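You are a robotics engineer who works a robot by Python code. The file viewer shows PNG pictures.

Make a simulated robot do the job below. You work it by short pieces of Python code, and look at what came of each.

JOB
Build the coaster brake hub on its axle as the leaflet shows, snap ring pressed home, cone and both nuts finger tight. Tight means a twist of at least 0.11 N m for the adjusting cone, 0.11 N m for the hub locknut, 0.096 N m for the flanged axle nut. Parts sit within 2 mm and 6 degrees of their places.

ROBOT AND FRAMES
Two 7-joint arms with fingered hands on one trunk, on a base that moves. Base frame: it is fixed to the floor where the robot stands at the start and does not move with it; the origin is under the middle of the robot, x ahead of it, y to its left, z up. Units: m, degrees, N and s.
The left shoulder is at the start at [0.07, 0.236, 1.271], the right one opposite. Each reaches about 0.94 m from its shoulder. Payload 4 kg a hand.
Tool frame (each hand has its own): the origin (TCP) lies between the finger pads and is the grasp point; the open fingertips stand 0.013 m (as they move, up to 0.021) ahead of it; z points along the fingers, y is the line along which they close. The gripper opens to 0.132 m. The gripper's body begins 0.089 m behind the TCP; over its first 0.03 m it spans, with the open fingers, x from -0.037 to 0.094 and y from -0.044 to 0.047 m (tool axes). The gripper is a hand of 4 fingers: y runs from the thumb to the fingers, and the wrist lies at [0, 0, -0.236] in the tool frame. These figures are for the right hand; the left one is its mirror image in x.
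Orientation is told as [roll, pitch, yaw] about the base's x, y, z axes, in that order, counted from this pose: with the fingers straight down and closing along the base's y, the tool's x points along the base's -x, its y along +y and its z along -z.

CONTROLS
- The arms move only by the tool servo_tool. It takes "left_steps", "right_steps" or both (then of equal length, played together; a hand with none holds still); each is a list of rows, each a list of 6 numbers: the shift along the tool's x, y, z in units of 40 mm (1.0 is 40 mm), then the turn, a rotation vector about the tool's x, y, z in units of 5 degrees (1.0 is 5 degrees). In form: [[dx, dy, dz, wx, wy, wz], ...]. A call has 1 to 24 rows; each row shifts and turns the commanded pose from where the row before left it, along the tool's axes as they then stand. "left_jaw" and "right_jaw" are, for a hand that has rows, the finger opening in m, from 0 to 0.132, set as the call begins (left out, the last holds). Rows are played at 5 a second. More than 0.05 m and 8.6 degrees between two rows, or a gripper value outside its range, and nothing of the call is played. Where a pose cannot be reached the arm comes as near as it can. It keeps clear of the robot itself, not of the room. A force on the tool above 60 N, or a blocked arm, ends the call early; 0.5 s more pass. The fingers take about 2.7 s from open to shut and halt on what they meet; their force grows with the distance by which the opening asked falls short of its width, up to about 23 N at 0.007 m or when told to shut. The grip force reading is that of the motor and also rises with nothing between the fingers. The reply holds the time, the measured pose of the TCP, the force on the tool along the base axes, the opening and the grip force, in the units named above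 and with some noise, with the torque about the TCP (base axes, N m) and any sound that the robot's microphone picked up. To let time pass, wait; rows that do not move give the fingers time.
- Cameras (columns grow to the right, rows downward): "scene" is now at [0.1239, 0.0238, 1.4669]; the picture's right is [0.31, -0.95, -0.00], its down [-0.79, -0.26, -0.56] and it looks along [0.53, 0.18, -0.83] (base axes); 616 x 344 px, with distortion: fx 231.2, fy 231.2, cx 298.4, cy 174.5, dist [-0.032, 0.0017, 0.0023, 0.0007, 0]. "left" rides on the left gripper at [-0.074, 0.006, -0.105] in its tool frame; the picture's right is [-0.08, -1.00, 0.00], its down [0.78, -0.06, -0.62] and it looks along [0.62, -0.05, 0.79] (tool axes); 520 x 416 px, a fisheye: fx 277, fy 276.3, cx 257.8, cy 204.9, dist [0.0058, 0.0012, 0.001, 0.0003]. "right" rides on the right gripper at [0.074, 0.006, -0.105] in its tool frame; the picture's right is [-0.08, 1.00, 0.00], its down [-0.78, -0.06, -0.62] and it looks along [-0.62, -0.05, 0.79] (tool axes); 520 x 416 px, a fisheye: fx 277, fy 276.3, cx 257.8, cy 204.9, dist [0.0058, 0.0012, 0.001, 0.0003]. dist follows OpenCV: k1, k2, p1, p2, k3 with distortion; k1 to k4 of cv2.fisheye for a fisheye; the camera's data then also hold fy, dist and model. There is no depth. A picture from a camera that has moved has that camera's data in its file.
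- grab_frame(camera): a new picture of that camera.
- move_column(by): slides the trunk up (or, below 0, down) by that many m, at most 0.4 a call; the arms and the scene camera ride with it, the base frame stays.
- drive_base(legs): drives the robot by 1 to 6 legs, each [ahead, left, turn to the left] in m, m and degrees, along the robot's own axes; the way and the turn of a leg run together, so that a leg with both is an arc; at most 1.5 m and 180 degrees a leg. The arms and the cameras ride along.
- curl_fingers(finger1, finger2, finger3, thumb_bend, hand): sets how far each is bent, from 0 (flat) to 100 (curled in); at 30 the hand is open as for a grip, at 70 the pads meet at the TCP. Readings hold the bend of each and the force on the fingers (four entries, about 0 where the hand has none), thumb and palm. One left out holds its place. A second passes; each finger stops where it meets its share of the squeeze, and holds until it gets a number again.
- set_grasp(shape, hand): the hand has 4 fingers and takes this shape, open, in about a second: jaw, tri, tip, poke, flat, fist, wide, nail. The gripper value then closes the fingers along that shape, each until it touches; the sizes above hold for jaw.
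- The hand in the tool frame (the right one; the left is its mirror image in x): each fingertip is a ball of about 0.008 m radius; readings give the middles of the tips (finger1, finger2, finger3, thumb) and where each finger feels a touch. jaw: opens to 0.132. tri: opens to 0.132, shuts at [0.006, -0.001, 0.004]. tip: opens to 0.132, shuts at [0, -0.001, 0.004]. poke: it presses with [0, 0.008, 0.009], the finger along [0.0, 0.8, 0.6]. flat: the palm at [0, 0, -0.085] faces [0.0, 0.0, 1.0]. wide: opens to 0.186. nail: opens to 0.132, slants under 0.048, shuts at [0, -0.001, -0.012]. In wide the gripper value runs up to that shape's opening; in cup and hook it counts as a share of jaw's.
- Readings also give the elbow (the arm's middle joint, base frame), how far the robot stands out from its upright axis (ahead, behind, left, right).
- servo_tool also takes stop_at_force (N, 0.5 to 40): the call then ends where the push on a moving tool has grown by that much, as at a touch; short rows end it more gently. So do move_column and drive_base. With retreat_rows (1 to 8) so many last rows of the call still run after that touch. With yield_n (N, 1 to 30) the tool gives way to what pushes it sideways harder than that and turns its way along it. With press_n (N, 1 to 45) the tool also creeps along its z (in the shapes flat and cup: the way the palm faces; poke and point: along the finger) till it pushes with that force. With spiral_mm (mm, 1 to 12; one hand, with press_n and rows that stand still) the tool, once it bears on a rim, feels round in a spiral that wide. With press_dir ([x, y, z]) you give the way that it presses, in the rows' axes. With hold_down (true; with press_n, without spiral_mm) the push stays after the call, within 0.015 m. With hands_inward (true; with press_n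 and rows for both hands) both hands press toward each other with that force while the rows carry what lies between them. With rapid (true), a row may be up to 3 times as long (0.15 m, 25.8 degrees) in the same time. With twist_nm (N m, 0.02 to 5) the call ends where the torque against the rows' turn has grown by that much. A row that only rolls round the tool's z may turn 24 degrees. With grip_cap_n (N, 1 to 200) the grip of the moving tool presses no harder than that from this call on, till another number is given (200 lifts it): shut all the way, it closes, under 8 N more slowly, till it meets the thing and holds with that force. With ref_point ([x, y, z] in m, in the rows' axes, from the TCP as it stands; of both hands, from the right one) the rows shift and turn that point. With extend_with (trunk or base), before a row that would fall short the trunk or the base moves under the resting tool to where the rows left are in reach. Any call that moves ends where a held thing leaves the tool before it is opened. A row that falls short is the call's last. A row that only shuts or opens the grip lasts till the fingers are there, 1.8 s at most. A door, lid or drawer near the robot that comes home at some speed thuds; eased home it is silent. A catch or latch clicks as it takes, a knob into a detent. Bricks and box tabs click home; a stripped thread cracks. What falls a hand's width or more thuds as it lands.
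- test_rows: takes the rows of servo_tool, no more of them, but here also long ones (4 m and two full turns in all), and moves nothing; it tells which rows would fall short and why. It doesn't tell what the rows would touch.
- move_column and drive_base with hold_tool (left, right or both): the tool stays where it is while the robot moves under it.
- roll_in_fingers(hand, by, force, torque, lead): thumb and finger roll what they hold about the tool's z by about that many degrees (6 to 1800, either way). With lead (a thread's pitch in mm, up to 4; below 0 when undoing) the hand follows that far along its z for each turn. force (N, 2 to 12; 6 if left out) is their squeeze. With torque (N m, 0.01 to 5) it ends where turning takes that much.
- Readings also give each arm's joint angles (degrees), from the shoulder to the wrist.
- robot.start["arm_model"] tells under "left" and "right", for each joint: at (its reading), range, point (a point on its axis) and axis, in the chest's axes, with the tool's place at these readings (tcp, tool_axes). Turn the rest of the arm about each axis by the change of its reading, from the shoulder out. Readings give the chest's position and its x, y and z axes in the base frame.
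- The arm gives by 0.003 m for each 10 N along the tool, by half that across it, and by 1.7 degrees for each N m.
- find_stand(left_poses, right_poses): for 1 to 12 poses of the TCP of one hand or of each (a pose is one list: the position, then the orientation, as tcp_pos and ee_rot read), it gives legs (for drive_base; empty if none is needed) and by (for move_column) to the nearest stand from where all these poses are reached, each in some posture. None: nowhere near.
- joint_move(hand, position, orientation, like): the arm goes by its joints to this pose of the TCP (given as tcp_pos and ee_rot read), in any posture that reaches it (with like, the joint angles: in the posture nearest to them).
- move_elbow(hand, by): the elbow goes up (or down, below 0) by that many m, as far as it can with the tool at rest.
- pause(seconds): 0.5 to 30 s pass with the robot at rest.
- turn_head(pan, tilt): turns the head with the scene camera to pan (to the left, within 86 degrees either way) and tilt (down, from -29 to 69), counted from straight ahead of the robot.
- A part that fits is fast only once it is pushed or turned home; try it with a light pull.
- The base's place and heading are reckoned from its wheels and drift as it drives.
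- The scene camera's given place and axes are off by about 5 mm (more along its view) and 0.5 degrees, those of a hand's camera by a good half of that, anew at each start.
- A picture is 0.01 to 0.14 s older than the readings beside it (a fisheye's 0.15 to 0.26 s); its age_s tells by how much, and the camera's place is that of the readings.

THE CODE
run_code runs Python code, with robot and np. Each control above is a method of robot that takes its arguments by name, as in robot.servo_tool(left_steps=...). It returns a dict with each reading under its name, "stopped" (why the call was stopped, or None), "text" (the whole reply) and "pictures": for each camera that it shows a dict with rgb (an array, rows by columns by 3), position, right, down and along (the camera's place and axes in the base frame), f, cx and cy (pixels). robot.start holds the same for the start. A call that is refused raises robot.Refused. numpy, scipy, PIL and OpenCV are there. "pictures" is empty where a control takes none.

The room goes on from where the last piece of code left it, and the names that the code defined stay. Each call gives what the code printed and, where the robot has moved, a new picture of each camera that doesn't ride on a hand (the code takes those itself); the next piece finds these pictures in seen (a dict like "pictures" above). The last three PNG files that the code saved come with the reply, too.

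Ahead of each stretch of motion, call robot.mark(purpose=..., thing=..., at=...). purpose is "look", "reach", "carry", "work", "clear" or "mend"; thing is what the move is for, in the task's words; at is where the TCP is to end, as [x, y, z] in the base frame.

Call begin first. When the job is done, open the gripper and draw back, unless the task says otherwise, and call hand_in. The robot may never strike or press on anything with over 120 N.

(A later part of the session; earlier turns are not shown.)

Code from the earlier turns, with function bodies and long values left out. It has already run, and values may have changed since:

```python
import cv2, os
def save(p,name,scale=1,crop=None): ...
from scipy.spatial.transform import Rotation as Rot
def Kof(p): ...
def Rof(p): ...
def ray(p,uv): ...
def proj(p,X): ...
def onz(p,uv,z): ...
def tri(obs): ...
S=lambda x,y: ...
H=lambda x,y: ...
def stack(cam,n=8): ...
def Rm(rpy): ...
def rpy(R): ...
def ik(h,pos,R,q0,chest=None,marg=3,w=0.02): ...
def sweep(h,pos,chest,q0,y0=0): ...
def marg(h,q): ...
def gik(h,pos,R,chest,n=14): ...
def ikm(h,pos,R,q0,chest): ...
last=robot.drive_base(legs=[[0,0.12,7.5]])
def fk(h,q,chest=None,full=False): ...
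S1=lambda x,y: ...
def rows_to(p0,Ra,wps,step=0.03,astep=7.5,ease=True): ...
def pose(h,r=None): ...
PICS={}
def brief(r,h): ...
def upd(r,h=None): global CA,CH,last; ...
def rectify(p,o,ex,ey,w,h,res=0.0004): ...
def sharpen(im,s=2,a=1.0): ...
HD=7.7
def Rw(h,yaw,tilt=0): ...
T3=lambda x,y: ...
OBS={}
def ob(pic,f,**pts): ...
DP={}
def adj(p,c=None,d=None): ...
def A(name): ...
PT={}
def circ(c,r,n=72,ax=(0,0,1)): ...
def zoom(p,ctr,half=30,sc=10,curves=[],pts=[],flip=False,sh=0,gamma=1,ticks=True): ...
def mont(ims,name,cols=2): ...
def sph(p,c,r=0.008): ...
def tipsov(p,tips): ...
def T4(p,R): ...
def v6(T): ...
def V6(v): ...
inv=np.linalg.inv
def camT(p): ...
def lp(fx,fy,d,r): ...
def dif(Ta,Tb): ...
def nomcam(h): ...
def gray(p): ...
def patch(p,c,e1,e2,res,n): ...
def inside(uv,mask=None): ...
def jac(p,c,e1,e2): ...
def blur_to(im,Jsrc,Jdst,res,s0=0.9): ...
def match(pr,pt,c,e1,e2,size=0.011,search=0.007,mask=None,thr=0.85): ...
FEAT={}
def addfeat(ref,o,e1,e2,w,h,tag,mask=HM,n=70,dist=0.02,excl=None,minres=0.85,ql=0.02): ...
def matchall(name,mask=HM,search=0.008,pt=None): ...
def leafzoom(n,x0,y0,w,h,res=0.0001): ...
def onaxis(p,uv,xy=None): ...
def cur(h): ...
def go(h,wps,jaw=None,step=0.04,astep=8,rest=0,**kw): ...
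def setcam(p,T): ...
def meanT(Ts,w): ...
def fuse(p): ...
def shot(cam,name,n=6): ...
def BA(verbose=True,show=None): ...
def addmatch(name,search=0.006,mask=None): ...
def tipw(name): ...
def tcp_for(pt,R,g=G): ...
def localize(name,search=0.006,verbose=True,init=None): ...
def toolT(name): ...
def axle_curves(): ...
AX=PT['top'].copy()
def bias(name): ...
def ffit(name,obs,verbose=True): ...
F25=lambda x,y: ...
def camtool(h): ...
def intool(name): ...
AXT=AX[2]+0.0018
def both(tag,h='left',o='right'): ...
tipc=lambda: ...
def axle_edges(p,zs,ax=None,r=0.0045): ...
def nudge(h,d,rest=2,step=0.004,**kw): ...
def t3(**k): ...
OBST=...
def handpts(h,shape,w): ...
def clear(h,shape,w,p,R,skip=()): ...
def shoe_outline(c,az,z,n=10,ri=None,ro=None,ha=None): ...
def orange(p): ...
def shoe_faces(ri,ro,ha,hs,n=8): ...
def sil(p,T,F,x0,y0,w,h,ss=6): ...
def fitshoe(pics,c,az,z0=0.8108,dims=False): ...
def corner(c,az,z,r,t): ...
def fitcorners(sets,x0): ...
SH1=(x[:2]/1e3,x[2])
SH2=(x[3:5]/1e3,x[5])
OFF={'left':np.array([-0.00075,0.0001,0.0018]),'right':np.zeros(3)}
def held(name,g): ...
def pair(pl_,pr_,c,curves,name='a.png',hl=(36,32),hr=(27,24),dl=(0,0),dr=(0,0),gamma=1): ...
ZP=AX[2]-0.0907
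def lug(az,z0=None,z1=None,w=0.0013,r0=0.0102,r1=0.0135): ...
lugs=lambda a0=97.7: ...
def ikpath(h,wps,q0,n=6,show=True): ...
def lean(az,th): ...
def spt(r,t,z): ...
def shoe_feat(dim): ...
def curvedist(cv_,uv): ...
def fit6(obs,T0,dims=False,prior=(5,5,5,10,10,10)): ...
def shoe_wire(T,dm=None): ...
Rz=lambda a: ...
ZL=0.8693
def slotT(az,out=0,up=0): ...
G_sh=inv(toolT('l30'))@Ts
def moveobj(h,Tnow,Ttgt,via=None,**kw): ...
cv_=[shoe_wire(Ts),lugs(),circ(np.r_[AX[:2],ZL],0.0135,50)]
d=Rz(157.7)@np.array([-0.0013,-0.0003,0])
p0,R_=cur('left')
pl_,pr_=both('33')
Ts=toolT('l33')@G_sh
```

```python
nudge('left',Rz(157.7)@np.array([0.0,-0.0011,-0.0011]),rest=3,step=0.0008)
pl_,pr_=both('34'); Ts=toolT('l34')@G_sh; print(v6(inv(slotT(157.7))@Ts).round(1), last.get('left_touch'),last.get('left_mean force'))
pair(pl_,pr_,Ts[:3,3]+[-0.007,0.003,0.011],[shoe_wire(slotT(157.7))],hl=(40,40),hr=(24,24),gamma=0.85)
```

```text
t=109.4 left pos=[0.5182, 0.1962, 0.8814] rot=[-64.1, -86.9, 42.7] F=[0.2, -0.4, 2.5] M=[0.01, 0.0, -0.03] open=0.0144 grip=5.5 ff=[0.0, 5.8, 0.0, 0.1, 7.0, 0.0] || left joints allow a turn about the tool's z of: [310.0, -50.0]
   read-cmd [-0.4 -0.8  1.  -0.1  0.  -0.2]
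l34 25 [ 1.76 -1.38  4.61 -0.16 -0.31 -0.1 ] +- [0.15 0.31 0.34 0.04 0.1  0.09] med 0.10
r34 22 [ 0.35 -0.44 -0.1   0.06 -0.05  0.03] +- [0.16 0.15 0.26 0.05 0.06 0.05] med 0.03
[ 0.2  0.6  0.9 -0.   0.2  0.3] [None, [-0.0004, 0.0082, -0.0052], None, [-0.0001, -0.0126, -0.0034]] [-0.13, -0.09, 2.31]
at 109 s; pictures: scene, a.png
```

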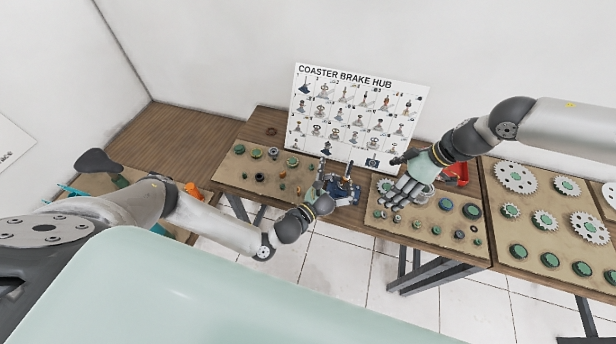

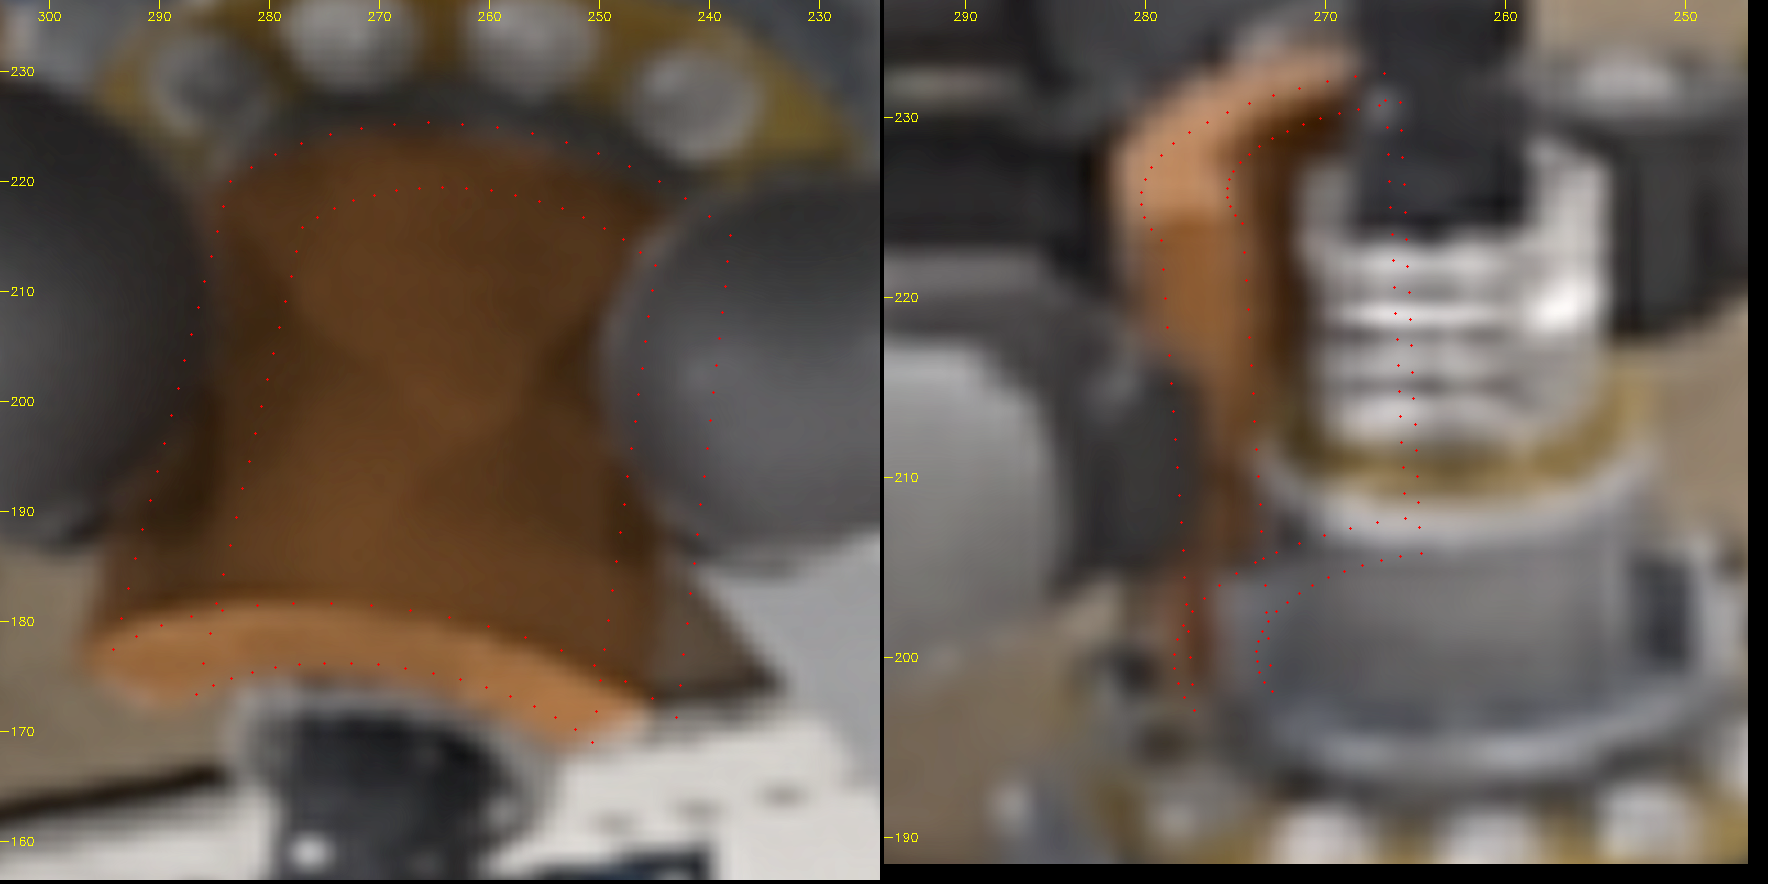

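```python
p0,R_=cur('left'); back=Rz(157.7)@np.array([1,0,0.])
robot.mark(purpose='clear',thing='first brake shoe',at=list(map(float,p0+back*0.03+[0,0,0.01])))
go('left',[],jaw=0.03,rest=2)
go('left',[(p0+back*0.012+[0,0,0.001],R_,0.006),(p0+back*0.03+[0,0,0.012],R_,0.012)],rest=1)
pl_,pr_=both('35'); ZL=0.870
pair(pl_,pr_,np.r_[AX[:2],0.882],[shoe_wire(slotT(157.7))],hl=(40,40),hr=(24,24),gamma=0.85)
```

```text
t=111.0 left pos=[0.5172, 0.1977, 0.8797] rot=[-63.2, -86.9, 42.0] F=[-0.2, 0.3, -0.9] M=[0.01, 0.04, -0.01] open=0.0296 grip=0.1 ff=[0.0, 0.0, 0.0, 0.1, 0.0, 0.1] || left joints allow a turn about the tool's z of: [310.0, -50.0]
   read-cmd [-1.4  0.7 -0.7 -0.1  0.1  0. ]
t=112.4 left pos=[0.4911, 0.2098, 0.8945] rot=[-62.5, -86.9, 41.3] F=[0.3, -0.1, -0.4] M=[-0.01, -0.01, 0.03] open=0.03 grip=0.1 ff=[0.0, 0.0, 0.0, 0.0, 0.1, 0.0] || left joints allow a turn about the tool's z of: [300.0, -50.0]
   read-cmd [ 0.2  1.4  2.1 -0.1  0.1 -0. ]
l35 28 [ 4.5  -0.78  3.49 -0.16 -0.2  -0.17] +- [0.16 0.34 0.38 0.04 0.1  0.09] med 0.12
r35 22 [ 0.18 -0.19 -0.06  0.05 -0.05  0.04] +- [0.16 0.15 0.26 0.05 0.06 0.05] med 0.03
at 112 s; pictures: scene, a.png
```

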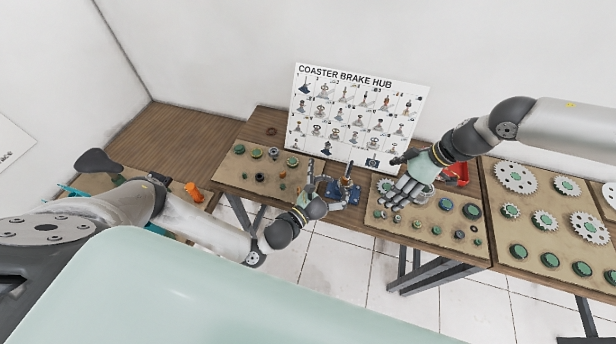

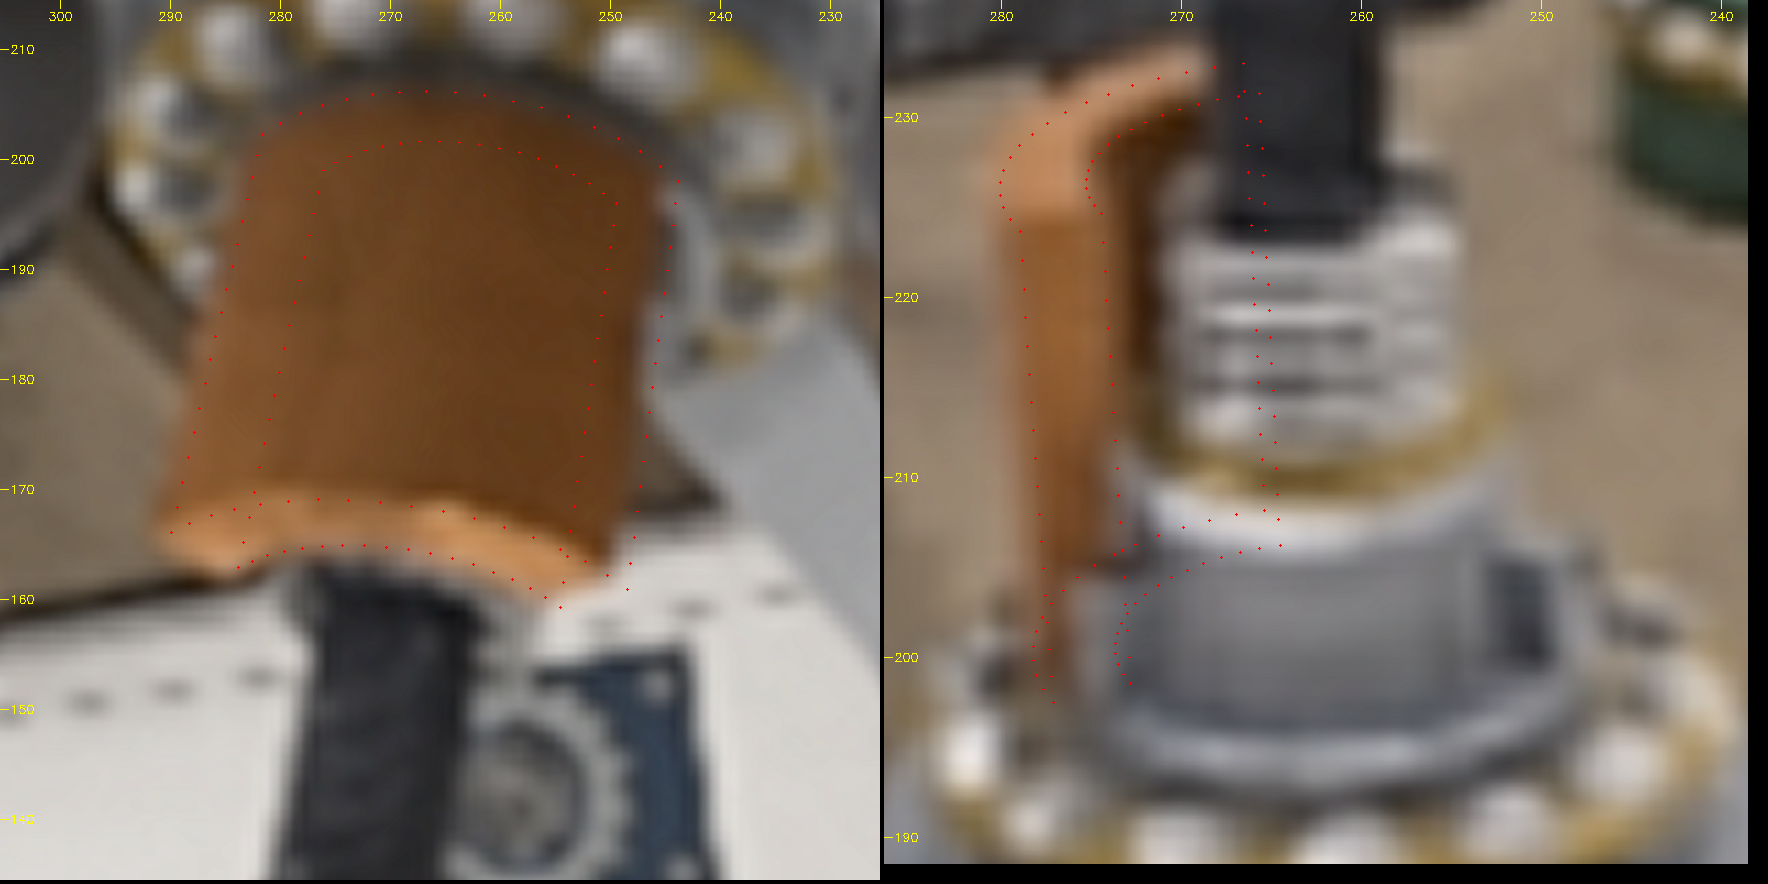

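```python
keepR={'r4','r20','r30'}
for k in [k for k in OBS if PICS[k[0]]['cam']=='right' and k[0][0]=='r' and k[0][1:].isdigit() and k[0] not in keepR]: del OBS[k]
for n,p in PICS.items():
    if p['cam']=='left' and n[1:].isdigit() and int(n[1:])>=6:
        old=A(n) if n in DP else None
        setcam(p,meanT([T4(p['tcp'],p['Rt']),p['Tcam']],[1,0.5])); p['sig']=(1.4,0.25)
AX0=AX.copy(); top0=PT['top'].copy(); PT0={k:v.copy() for k,v in PT.items()}
BA(show=['l1','l2','l4','l5','l16','l19','l20','l24','l26','l30','l31','l35','r4','r20','r30','top','washer','retA','mLfr','mRfl'])
print(PT['top']-top0, camtool('left')[:3,3], camtool('right')[:3,3])
```

```text
left [-2.5   1.14 -2.76 -0.01  0.05 -0.12] +- [0.41 0.39 0.59 0.06 0.06 0.08]
right [-2.2   0.03  8.58 -0.16  0.03 -0.19] +- [0.54 0.65 0.63 0.07 0.08 0.08]
l1 30 [-0.1  -0.26 -0.23 -0.03  0.06  0.11] med 0.13 max 1.61 f_L25
l2 9 [-0.13  0.7   0.31 -0.06  0.04  0.06] med 0.23 max 1.13 rusty
l4 28 [-0.4  -0.66  0.34 -0.05 -0.09 -0.14] med 0.10 max 0.24 f_L18
r4 22 [ 0.12 -0.05  0.24  0.04 -0.02  0.02] med 0.04 max 0.43 f_L32
l5 12 [-0.37 -0.85 -0.02 -0.05 -0.01 -0.16] med 0.06 max 0.17 f_L7
l16 20 [ 0.98 -1.13 -0.11  0.04  0.    0.08] med 0.07 max 0.12 f_L5
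l19 10 [ 0.47  1.15 -0.47 -0.01 -0.06 -0.03] med 0.06 max 0.36 f_L19
l20 4 [ 0.73  0.49 -0.66  0.05  0.09 -0.02] med 0.07 max 0.11 f_L37
r20 22 [ 0.33 -0.03 -0.09  0.03 -0.01  0.01] med 0.05 max 0.38 f_L32
l24 21 [ 0.93  1.58 -0.77  0.13  0.    0.13] med 0.06 max 0.73 f_L18
l26 5 [ 0.41  0.36 -0.47 -0.05  0.02  0.16] med 0.06 max 0.12 f_L46
l30 30 [-0.04 -0.39  0.62 -0.02 -0.03 -0.1 ] med 0.06 max 0.16 f_L3
r30 22 [ 0.09 -0.28 -0.02  0.04 -0.01  0.02] med 0.04 max 0.49 f_L32
l31 24 [ 0.16 -0.29  0.32 -0.07 -0.03 -0.01] med 0.05 max 0.22 f_L2
l35 27 [ 1.6  -0.29 -1.02 -0.03  0.04 -0.03] med 0.08 max 0.25 f_L2
mLfr [0.6143 0.2912 0.81  ] [0.6 0.5 0.7]
mRfl [0.6372 0.1239 0.8088] [0.6 0.5 0.7]
retA [0.5504 0.393  0.8255] [0.6 0.6 0.8]
top [0.5222 0.1931 0.9677] [0.4 0.5 0.6]
washer [0.4396 0.581  0.8098] [0.6 0.7 0.7]
[-0.0004  0.0002 -0.0027] [-0.0746  0.0086 -0.1079] [ 0.0689  0.0034 -0.0983]
at 112 s; pictures: none, as the robot has not moved
```

```python
dd=PT['top']-top0; AX=AX0+dd; AXT+=dd[2]; ZL+=dd[2]; ZP+=dd[2]; ZM=0.8108+dd[2]
OBST={k:(v[0]+dd[0],v[1]+dd[1],v[2],v[3]+dd[2]) for k,v in OBST.items() if k!='shoe3'}
SH1=(SH1[0]+dd[:2],SH1[1]); SH2=(SH2[0]+dd[:2],SH2[1])
print(AX,AXT,ZL,ZM)
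for n in ['r16','r17','r5']: localize(n,init=DP['r20'])
for n in ['l17']: localize(n)
X,e=tri([(A('l16'),(267.3,189.3)),(A('r16'),(266.0,325.3))]); print('washer in tool',inv(toolT('l16'))@np.r_[X,1],e,'touch: -.0026 -.0019 -.0043')
X,e=tri([(A('l17'),(268.0,188.6)),(A('r17'),(266.7,319.0))]); print('washer in tool',inv(toolT('l17'))@np.r_[X,1],e)
print('washer on mat at touch',onz(intool('l12'),(265.3,190),-0.0045), onz(intool('l14'),(268,190.5),-0.0045))
for n in ['l4','l16','l24','r20']: print(n,*axle_edges(A(n),np.arange(0.93,0.955,0.002)))
OFF['left']=np.zeros(3)
for lab,s_,yaw,tl in [('shoe1',SH1,106.7,-10),('shoe2',SH2,49.3,-10)]:
    c=np.r_[s_[0],ZM+0.022]+Rz(s_[1])@[0.0105,0,0]; R=Rw('left',yaw,tl)
    print(lab,c,clear('left','nail',0.03,tcp_for(c,R,np.array([0,-0.0015,-0.003])),R,skip=[k for k in OBST if k.startswith(lab)]))
p0,R_=cur('left')
c2=np.r_[SH2[0],ZM+0.022]+Rz(SH2[1])@[0.0105,0,0]; c1=np.r_[SH1[0],ZM+0.022]+Rz(SH1[1])@[0.0105,0,0]
wp1=[((0.465,0.26,0.935),lean(150,72)@Rw('left',300)),((0.455,0.31,0.95),lean(150,36)@Rw('left',225)),((0.45,0.32,0.92),lean(150,5)@Rw('left',150)),(c1+[0,0,0.04],Rw('left',106.7,-10))]
print(len(rows_to(p0,R_,wp1,0.045,8.5)),robot.test_rows(left_steps=rows_to(p0,R_,wp1,0.06,13))['text'])
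ikpath('left',[(p0,R_)]+wp1,last['left_joint angles'])
```

```text
[0.5221 0.1931 0.9677] 0.9694881843937628 0.8672571450767225 0.8080571450767224
r16 22 [ 0.35 -0.42 -0.16  0.05 -0.02  0.01] +- [0.16 0.15 0.26 0.05 0.06 0.04] med 0.05
r17 22 [ 0.33 -0.39 -0.14  0.04 -0.01  0.01] +- [0.16 0.15 0.26 0.05 0.06 0.04] med 0.05
r5 22 [ 0.06  0.09  0.2   0.05 -0.04  0.01] +- [0.16 0.15 0.26 0.05 0.06 0.05] med 0.04
l17 19 [ 0.7   0.33  0.18  0.09 -0.06  0.11] +- [0.2  0.43 0.39 0.09 0.12 0.1 ] med 0.06
washer in tool [-0.0033 -0.0017 -0.0046  1.    ] [0.5, 0.3] touch: -.0026 -.0019 -.0043
washer in tool [-0.0036 -0.0019 -0.0043  1.    ] [0.2, 0.1]
washer on mat at touch [-0.0028 -0.0006 -0.0045] [-0.0026 -0.0019 -0.0045]
l4 [ 0.9538  0.3004 -0.    ] [-0.0916  4.4003] [0.1116 0.0619]
l16 [ 0.9594  0.282  -0.    ] [-0.0112  4.6277] [0.0798 0.0872]
l24 [ 0.9563  0.2923 -0.    ] [0.0431 4.5656] [0.1143 0.0691]
r20 [-0.9948 -0.1021  0.    ] [-0.0625  3.8143] [0.2136 0.1476]
shoe1 [0.4496 0.3214 0.8301] (0.038, 'pegLow')
shoe2 [0.486  0.3978 0.8301] (-0.001, 'clutch')
31 every row is in reach
left fingertips at the last pose, as now bent (base frame): [[0.348, 0.299, 0.886], [0.429, 0.311, 0.881], [0.367, 0.258, 0.878], [0.472, 0.331, 0.882]]
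   [0.465 0.26  0.935] [  45.   55. -106.  130.   47.  -34.   98.] 0.0 14 [0.14 0.65 1.11]
   [0.455 0.31  0.95 ] [ 83.  56. -96. 135. -56. -36. 112.] 0.0 9 [0.21 0.66 1.24]
   [0.45 0.32 0.92] [ 109.   31. -122.  115.  -60.    2.   51.] 0.0 9 [0.31 0.56 1.36]
   [0.45  0.321 0.87 ] [ 104.   16. -128.  101.  -65.    9.    9.] 0.0 9 [0.35 0.48 1.34]
at 112 s; pictures: scene
```

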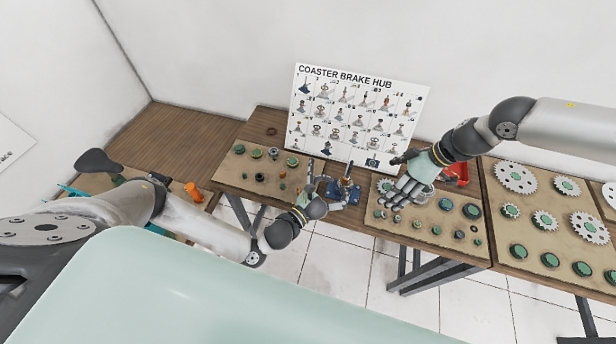

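```python
OBST['stand']=(AX[0],AX[1],0.026,0.864); OBST['stack']=(AX[0],AX[1],0.016,0.895)
def pathclear(h,shape,w,wps,skip=(),start=None):
    p,R=start or cur(h); out=[]
    for wp in wps:
        p1,R1=np.array(wp[0],float),wp[1]; rv=Rot.from_matrix(R1@R.T).as_rotvec()
        out.append(min(clear(h,shape,w,p*(1-s)+p1*s,Rot.from_rotvec(rv*s).as_matrix()@R,skip) for s in np.linspace(0.1,1,10))); p,R=p1,R1
    return out
NL=np.array([0,-0.0018,-0.003])
R1=Rw('left',106.7,-10); ph=tcp_for(c1+[0,0,0.028],R1,NL)
wp1[-1]=(ph+[0,0,0.012],R1); wp1.append((ph,R1,0.006))
pc=pathclear('left','nail',0.03,wp1); print(pc)
if min(pc)[0]>0.008:
    robot.mark(purpose='reach',thing='second brake shoe',at=list(map(float,tcp_for(c1,R1,NL))))
    go('left',wp1,step=0.045,astep=8.5,rest=2); print(last['left_joint angles'])
    pl_,pr_=both('36'); print(bias('l36'))
    T1=T4(np.r_[SH1[0],ZM],Rz(SH1[1]))
    mont([zoom(pl_,proj(pl_,c1-[0,0,0.006]),(40,34),12,[shoe_wire(T1)],flip=True,sh=.7),cv2.resize(pl_['rgb'],None,fx=1.8,fy=1.8)[::-1,::-1]],'a.png')
```

```text
[(0.028, 'stack'), (0.05, 'axle'), (0.034, 'axle'), (0.035, 'shoe1_3'), (0.023, 'shoe1_3')]
t=117.6 left pos=[0.4509, 0.3202, 0.9239] rot=[2.7, 7.1, 165.0] F=[-0.4, 0.0, 0.0] M=[0.02, 0.01, -0.02] open=0.03 grip=0.0 ff=[0.0, 0.1, 0.0, 0.0, 0.0, 0.1] || left joints allow a turn about the tool's z of: [230.0, -120.0]
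t=119.8 left pos=[0.447, 0.321, 0.8558] rot=[0.1, -10.1, 114.6] F=[0.4, 0.7, -0.4] M=[0.0, 0.0, 0.01] open=0.03 grip=0.2 ff=[0.0, 0.1, 0.0, 0.1, 0.1, 0.1] || left joints allow a turn about the tool's z of: [190.0, -170.0]
   read-cmd [-0.7 -0.1  0.7  0.1  0.1  0.2]
[102.6, 15.5, -128.2, 101.4, -63.7, 7.0, 9.4]
l36 4 [ 0.77  1.04  0.22  0.07 -0.    0.14] +- [0.66 0.53 0.57 0.15 0.14 0.14] med 0.08
r36 22 [ 0.12 -0.15 -0.02  0.01 -0.02  0.03] +- [0.16 0.15 0.26 0.05 0.06 0.05] med 0.03
[0.0007 0.001  0.0006]
at 120 s; pictures: scene, a.png
```

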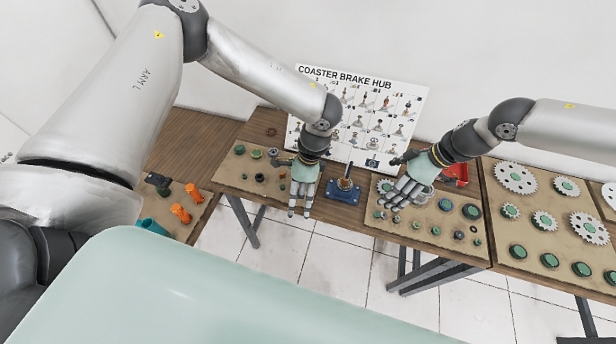

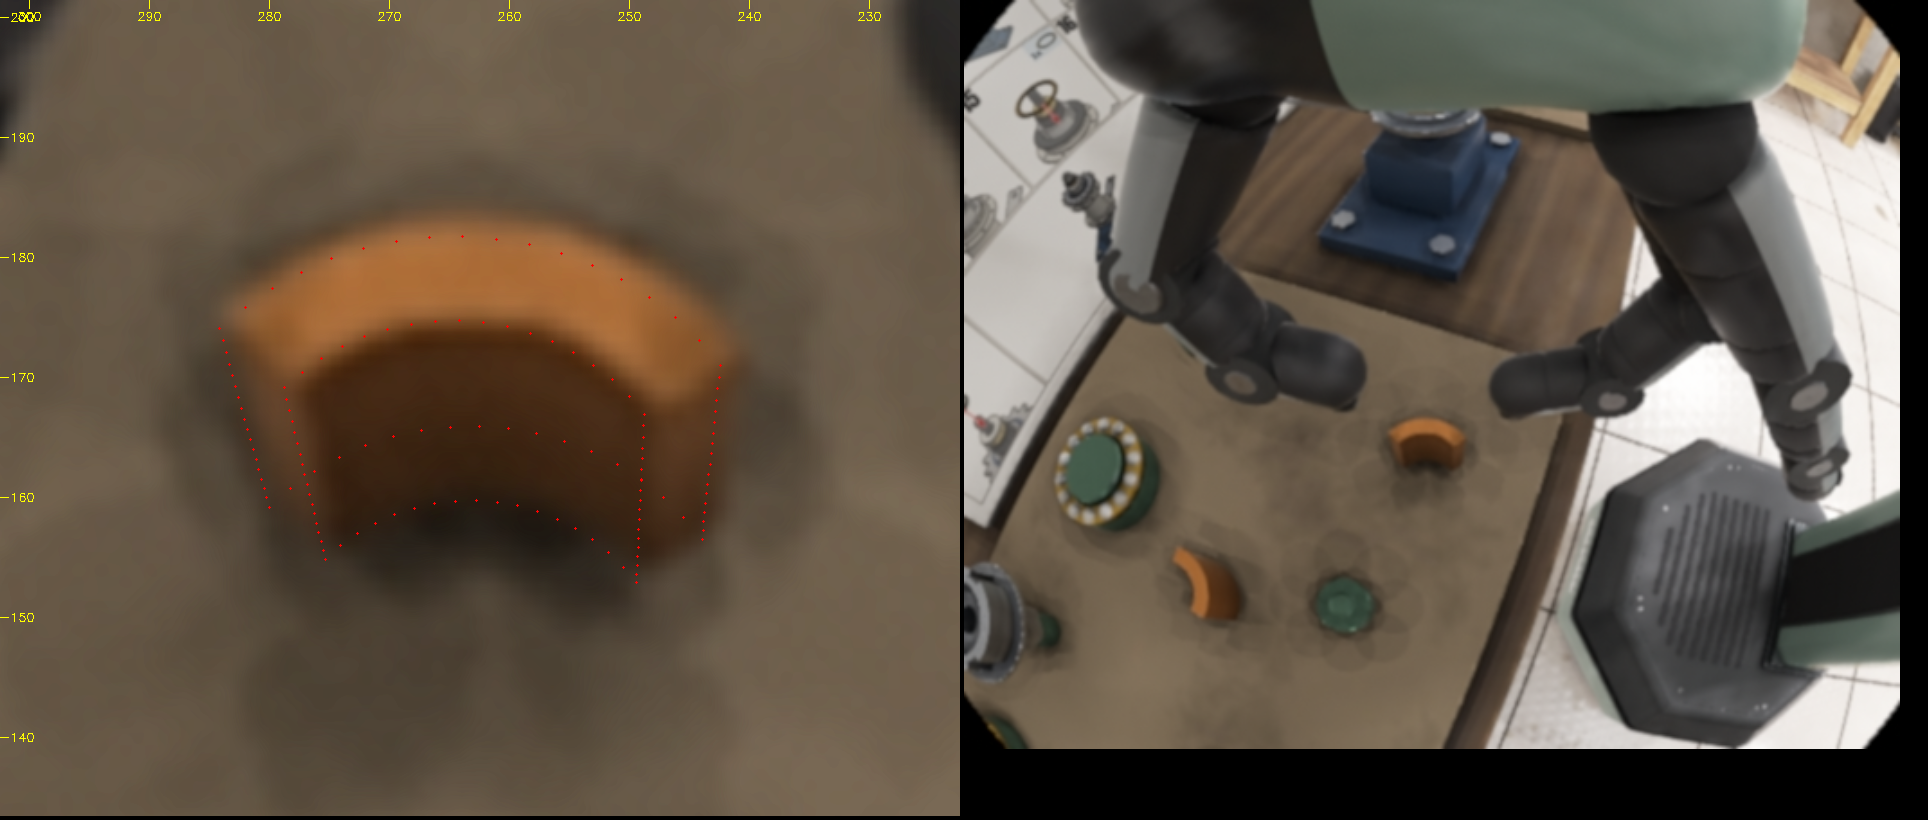

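```python
ex,ey=np.array([1.,0,0]),np.array([0,1.,0])
def addpt(k,ref,size=0.008,c=None):
    c=PT[k] if c is None else c
    FEAT['f_'+k]=dict(c=c.copy(),e1=ex,e2=ey,ref=ref,uv=proj(A(ref),c),size=size); PT['f_'+k]=c.copy(); OBS[(ref,'f_'+k)]=proj(A(ref),c)
for k in ['bRF','bRN','bLF','bLN']: addpt(k,'ax1',0.007)
addpt('hole','leafR',0.009); addpt('mLfr','matL',0.01); addpt('mLnr','ax1',0.012); addpt('mRfl','leafR',0.01); addpt('mRnl','ax2b',0.01)
for n in ['matL','ax1','ax2b','l1','l4','l5','l16','l19','l20','l24','l30','l31','l35','l36','r20','r4','leafR','leafL','p1r']:
    m=matchall(n,None,0.003); got=[k for k in m if not k.startswith('f_L')]
    for k in got: OBS[(n,k)]=m[k]
    print(n,[(k[2:],round(float(np.linalg.norm(proj(A(n),PT[k])-m[k])),1)) for k in got])
```

```text
matL [('bLF', 0.2)]
ax1 [('hole', 0.1), ('mLfr', 0.2), ('mRfl', 0.3)]
ax2b [('bRF', 0.6), ('bRN', 1.1), ('mRfl', 0.2)]
l1 [('bLN', 0.4), ('mLfr', 0.4), ('mLnr', 1.1), ('mRnl', 1.0)]
l4 [('mRfl', 0.3), ('mRnl', 1.3)]
l5 [('bLF', 0.3), ('bLN', 1.2), ('mRnl', 2.8)]
l16 [('bRF', 0.2), ('bRN', 0.2), ('bLF', 0.0), ('bLN', 0.1), ('hole', 0.1), ('mLfr', 0.3), ('mRfl', 0.3), ('mRnl', 1.0)]
l19 [('bRN', 0.6), ('bLF', 0.3), ('bLN', 0.5), ('mLfr', 0.1)]
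l20 [('bLF', 1.4), ('mLfr', 1.8)]
l24 [('bRF', 0.4), ('bRN', 0.1), ('bLF', 0.2), ('bLN', 0.3), ('hole', 0.3), ('mLfr', 0.3), ('mRfl', 0.3), ('mRnl', 1.1)]
l30 [('bRN', 0.9), ('bLF', 0.7), ('bLN', 0.3)]
l31 [('bRN', 1.0), ('bLF', 0.7), ('bLN', 0.2)]
l35 [('bRN', 0.8), ('bLF', 0.8), ('bLN', 0.4), ('mLfr', 1.3)]
l36 [('bRN', 0.9), ('bLF', 0.5), ('bLN', 0.7)]
r20 [('bRF', 0.6), ('bRN', 1.2), ('mRfl', 0.1), ('mRnl', 0.1)]
r4 [('bRF', 0.8), ('bRN', 1.1), ('mRfl', 0.1), ('mRnl', 0.1)]
leafR [('mLfr', 0.3)]
leafL [('hole', 0.4), ('mRfl', 0.6)]
p1r [('bRF', 0.4), ('bRN', 0.6), ('bLF', 0.1), ('bLN', 0.5), ('mLfr', 0.1), ('mRfl', 0.3)]
at 120 s; pictures: none, as the robot has not moved
```

```python
for k in [k for k in OBS if k[1]=='f_mRnl']: del OBS[k]
del FEAT['f_mRnl']; PT.pop('f_mRnl',None)
for n in ['r36']:
    for k in [k for k in OBS if k[0]==n]: del OBS[k]
top0=PT['top'].copy(); BA(show=['l36','top']); dd=PT['top']-top0; print(dd); AX+=dd; AXT+=dd[2]; ZL+=dd[2]; ZP+=dd[2]; ZM+=dd[2]
pl_=A('l36'); T1=T4(np.r_[SH1[0],ZM],Rz(SH1[1]))
# shoe frame: +Y is the thumb side here
Ts,dm=fit6([(pl_,[('to+',(283.5,175.3)),('ti+',(277.3,170)),('ti-',(246.7,167)),('to-',(240.3,171.3)),('to',(263,183.2)),('ti',(263,174.3)),('to',(275,180.5)),('to',(250,179.7)),('ti',(255,173)),('ti',(272,173)),('bi-',(247.5,153.5)),('bo-',(242.3,156))])],T1,dims=True,prior=(3,3,0.4,0.1,0.1,6))
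print(Ts[:3,3],np.degrees(np.arctan2(Ts[1,0],Ts[0,0])),dm)
```

```text
left [-2.35  1.1  -2.85 -0.01  0.04 -0.18] +- [0.37 0.36 0.54 0.06 0.06 0.07]
right [-2.38 -0.04  8.17 -0.15  0.05 -0.18] +- [0.5  0.6  0.58 0.06 0.08 0.07]
l36 7 [ 0.66  0.83  0.    0.05 -0.04  0.11] med 0.08 max 0.17 f_L43
top [0.5223 0.1929 0.9677] [0.4 0.5 0.5]
[ 0.0001 -0.0002  0.    ]
fit [ 0.24 -1.01  0.03 -0.   -0.   -1.13  0.    0.38  0.37  0.05] rms px 0.39 sd [0.39 0.16 0.4  0.1  0.1  0.79]
[0.4446 0.3304 0.8081] -66.7546941623043 [ 0.0105  0.0151 51.5706  0.0259]
at 120 s; pictures: none, as the robot has not moved
```

```python
DIM=np.array([0.0105,0.0149,51.4,0.0259])
az=np.degrees(np.arctan2(Ts[1,0],Ts[0,0])); R1=Rw('left',az+180-HD,-10)
gp=Ts[:3,3]+Rz(az)@[0.010,0,DIM[3]-0.0035]
Tg=T4(tcp_for(gp,R1,NL),R1)
def movetool(h,name,Tg,**kw):
    Tn=toolT(name); C=T4(*cur(h)); R=Tg[:3,:3]@Tn[:3,:3].T@C[:3,:3]; p=C[:3,3]+Tg[:3,3]-Tn[:3,3]
    wp=[(p+np.array(v),R,0.01) for v in kw.pop('via',[])]+[(p,R,kw.pop('step',0.005))]
    return go(h,wp,**kw)
movetool('left','l36',Tg,via=[(0,0,0.009)],rest=2)
pl_,pr_=both('37'); print(dif(toolT('l37'),Tg).round(1)); Ts1=Ts.copy()
mont([zoom(pl_,(265,190),(60,40),10,[shoe_wire(Ts1)],flip=True,sh=.7,gamma=.85)],'a.png',1)
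```

```text
t=121.1 left pos=[0.4459, 0.3198, 0.8291] rot=[0.0, -10.2, 113.3] F=[-0.4, -0.4, -0.3] M=[0.01, 0.0, 0.02] open=0.03 grip=0.0 ff=[0.0, 0.0, 0.0, 0.0, 0.0, 0.1] || left joints allow a turn about the tool's z of: [180.0, -170.0]
   read-cmd [-0.3 -0.4  1.9  0.3  0.1  0.2]
l37 4 [0.82 0.96 0.29 0.03 0.03 0.14] +- [0.2  0.42 0.45 0.15 0.11 0.12] med 0.11
r37 25 [-0.03 -0.38 -0.11  0.03 -0.01  0.02] +- [0.14 0.13 0.17 0.04 0.04 0.04] med 0.04
[0.4 0.1 0.6 0.1 0.1 0. ]
at 121 s; pictures: scene, a.png
```

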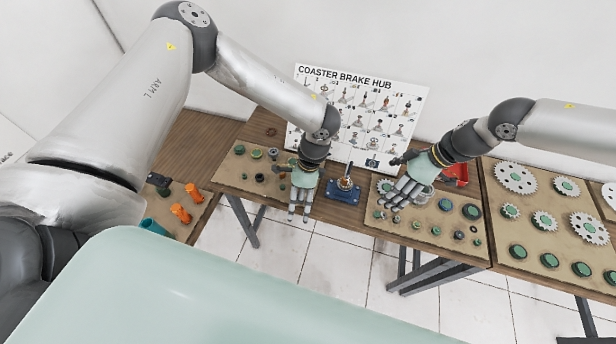

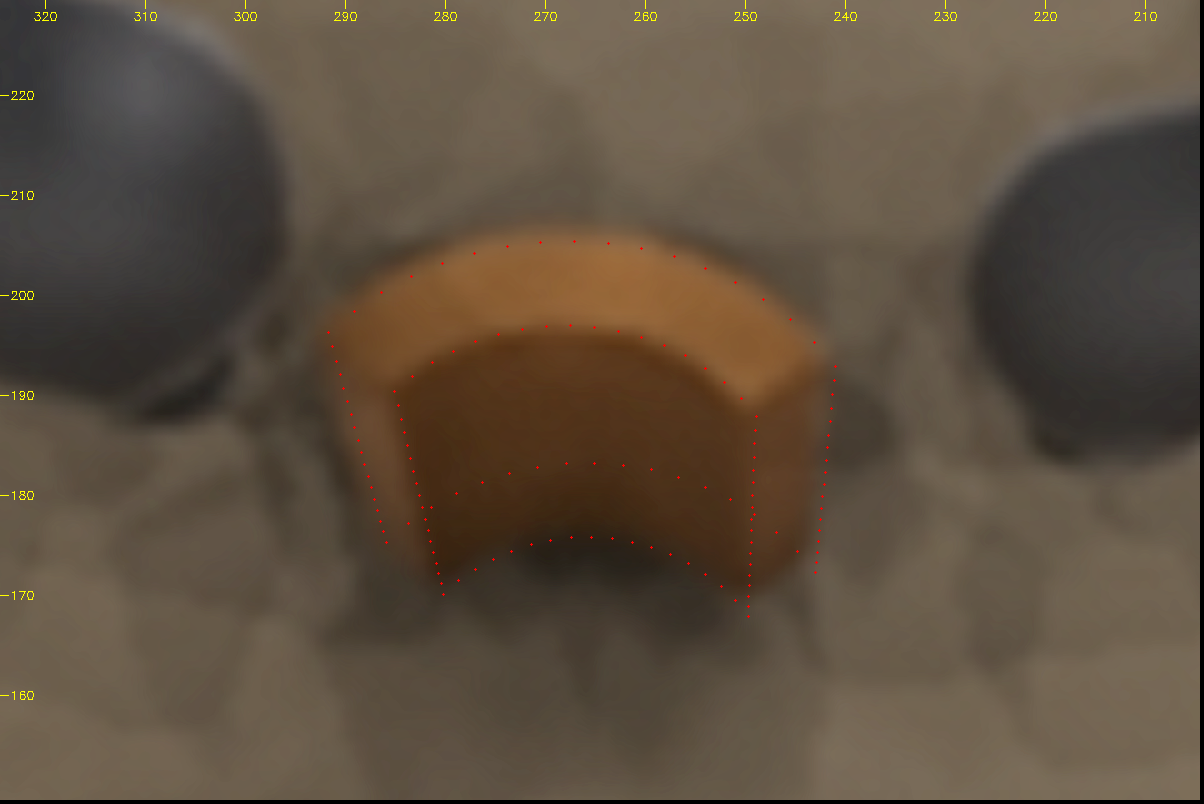

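```python
nudge('left',[0,0,-0.0007],rest=0)
go('left',[],rest=4,jaw=0,grip_cap_n=4); print(last['left_fingertips'],last.get('left_touch'),last.get('left_mean force'))
q=shot('left','l38')
mont([zoom(q,(265,190),(60,40),10,flip=True,sh=.7,gamma=.85)],'a.png',1)
```

```text
t=121.7 left pos=[0.4458, 0.32, 0.8275] rot=[0.1, -10.2, 113.3] F=[-0.8, 0.1, -0.5] M=[0.01, 0.03, 0.0] open=0.03 grip=0.1 ff=[0.1, 0.0, 0.1, 0.1, 0.0, 0.1] || left joints allow a turn about the tool's z of: [180.0, -170.0]
   read-cmd [-0.4 -0.2  1.   0.2  0.2  0.3]
t=123.4 left pos=[0.4458, 0.3199, 0.8274] rot=[0.1, -10.1, 112.7] F=[0.6, 0.3, 0.6] M=[0.0, 0.0, 0.03] open=0.0177 grip=2.5 ff=[0.0, 2.8, 0.0, 0.0, 2.8, 0.1] || left joints allow a turn about the tool's z of: [180.0, -170.0]
   read-cmd [-0.4 -0.3  0.9  0.1  0.1 -0.3]
[[-0.0229, 0.0919, -0.0038], [0.0002, 0.0162, -0.0102], [0.0226, 0.0922, -0.0038], [-0.0002, -0.0203, -0.0131]] [None, [-0.0026, 0.0108, -0.0053], None, [-0.003, -0.014, -0.004]] [0.02, 0.03, 0.68]
at 123 s; pictures: scene, a.png
```

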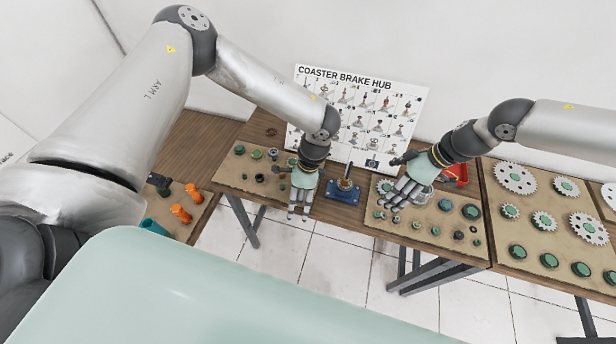

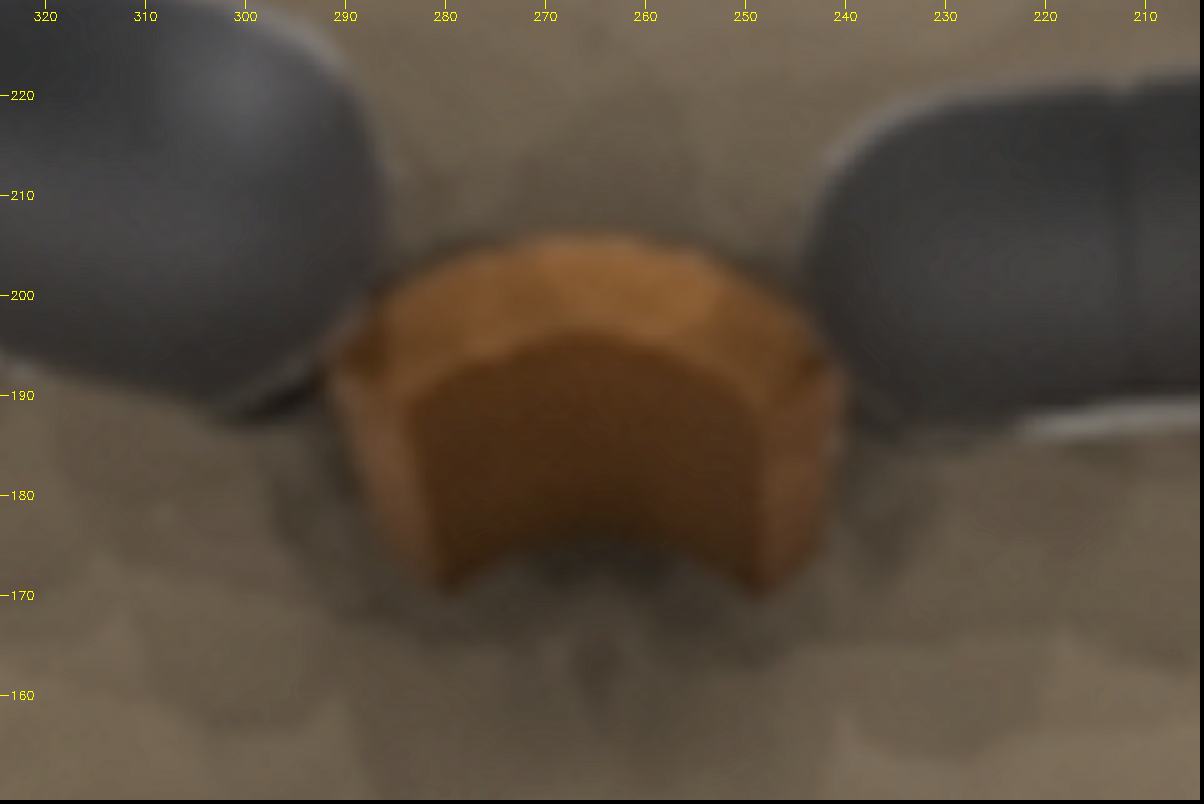

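```python
robot.mark(purpose='mend',thing='second brake shoe',at=list(map(float,cur('left')[0])))
go('left',[],rest=1,jaw=0.026)
nudge('left',Rz(az)@np.array([-0.0018,0,0])+[0,0,-0.0003],rest=1)
go('left',[],rest=4,jaw=0,grip_cap_n=4); print(last['left_fingertips'],last.get('left_touch'),last.get('left_mean force'))
q=shot('left','l39')
mont([zoom(q,(265,190),(60,40),10,flip=True,sh=.7,gamma=.85)],'a.png',1)
```

```text
t=124.9 left pos=[0.4462, 0.3204, 0.8275] rot=[0.1, -10.1, 112.7] F=[0.8, 0.0, 0.2] M=[0.01, 0.0, 0.01] open=0.0257 grip=0.1 ff=[0.1, 0.1, 0.0, 0.1, 0.0, 0.0] || left joints allow a turn about the tool's z of: [180.0, -170.0]
   read-cmd [ 0.   0.2  1.   0.1  0.1 -0.3]
t=125.4 left pos=[0.4452, 0.3222, 0.8256] rot=[0.1, -10.1, 112.7] F=[0.6, 0.2, -0.4] M=[0.0, -0.01, 0.01] open=0.0258 grip=0.0 ff=[0.0, 0.0, 0.0, 0.0, 0.0, 0.0] || left joints allow a turn about the tool's z of: [180.0, -170.0]
   read-cmd [-0.3  0.3 -0.6  0.1  0.1 -0.3]
t=126.9 left pos=[0.4458, 0.3227, 0.8275] rot=[0.1, -10.1, 112.7] F=[-0.3, -0.9, 0.5] M=[-0.01, 0.03, -0.03] open=0.0185 grip=3.1 ff=[0.1, 2.9, 0.0, 0.0, 2.2, 0.0] || left joints allow a turn about the tool's z of: [180.0, -170.0]
   read-cmd [ 0.3  0.8  1.3  0.1  0.1 -0.3]
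[[-0.0232, 0.0899, -0.0024], [0.0, 0.0155, -0.0122], [0.023, 0.0923, -0.0037], [0.0005, -0.0201, -0.0125]] [None, [0.0002, 0.0109, -0.0062], None, [-0.0034, -0.0134, -0.004]] [-0.07, -0.03, 1.02]
at 127 s; pictures: scene, a.png
```

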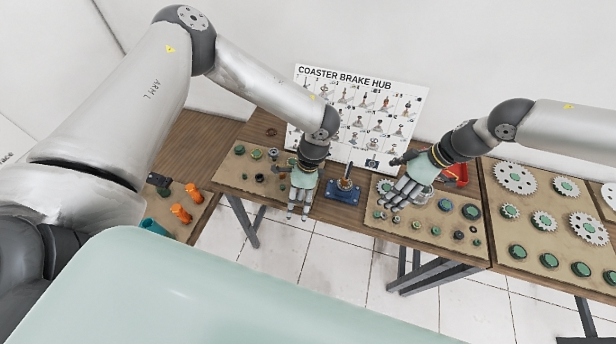

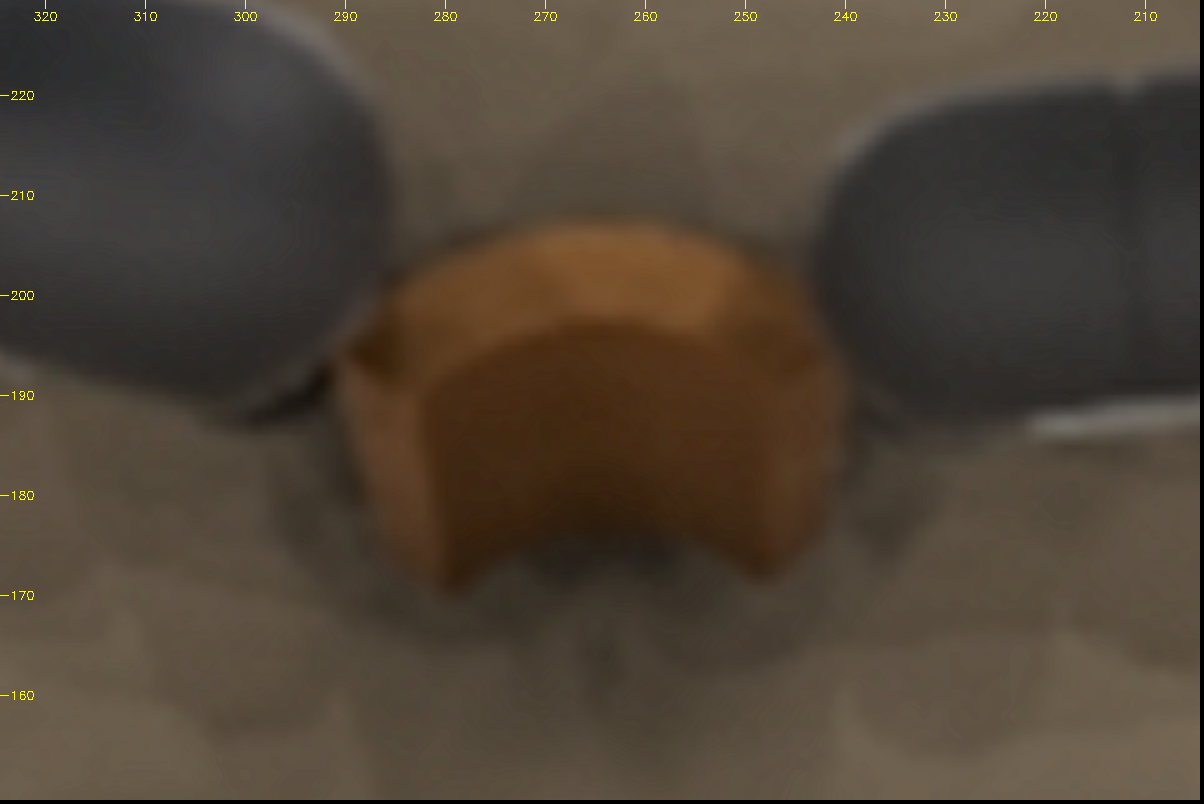

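```python
pl_=localize('l39'); 
Ts,dm=fit6([(pl_,[('to+',(290.7,194.7)),('ti+',(282,190.3)),('ti-',(248,190.7)),('to-',(240.3,194.5)),('to',(264,207.2)),('ti',(264,197.3)),('to',(278,204)),('to',(251,204.3)),('ti',(255,195)),('ti',(273,195.7)),('bi-',(248,171.3)),('bi+',(279.3,170)),('bo-',(242.3,175))])],Ts1,prior=(3,3,0.3,0.5,0.5,8))
Tt=toolT('l39'); G_=inv(Tt)@Ts; F=shoe_feat(DIM)
for k in ['to+','to-']: print(k,G_[:3,:3]@F[k][0]+G_[:3,3])
print(np.degrees(np.arctan2(Ts[1,0],Ts[0,0])),rpy(Tt[:3,:3]))
# nails seen in earlier pictures
mont([zoom(PICS['l39'],(296,195),(14,14),30,flip=True,sh=.7,gamma=.6),zoom(PICS['l39'],(236,192),(14,14),30,flip=True,sh=.7,gamma=.6),zoom(PICS['l37'],(304,195),(14,14),30,flip=True,sh=.7,gamma=.6),zoom(PICS['l37'],(220,192),(14,14),30,flip=True,sh=.7,gamma=.6)],'a.png')
```

```text
l39 4 [ 0.59  0.26 -0.25  0.11 -0.1  -0.07] +- [0.19 0.41 0.44 0.15 0.11 0.12] med 0.11
fit [-1.55 -0.63 -0.18  0.14 -0.66  4.78] rms px 0.75 sd [0.21 0.16 0.37 0.42 0.53 0.91]
to+ [-0.0027 -0.0125 -0.0069]
to- [-0.0006  0.0107 -0.0072]
-61.97134895340988 [ -0.0665 -10.0561 112.8619]
at 127 s; pictures: a.png
```

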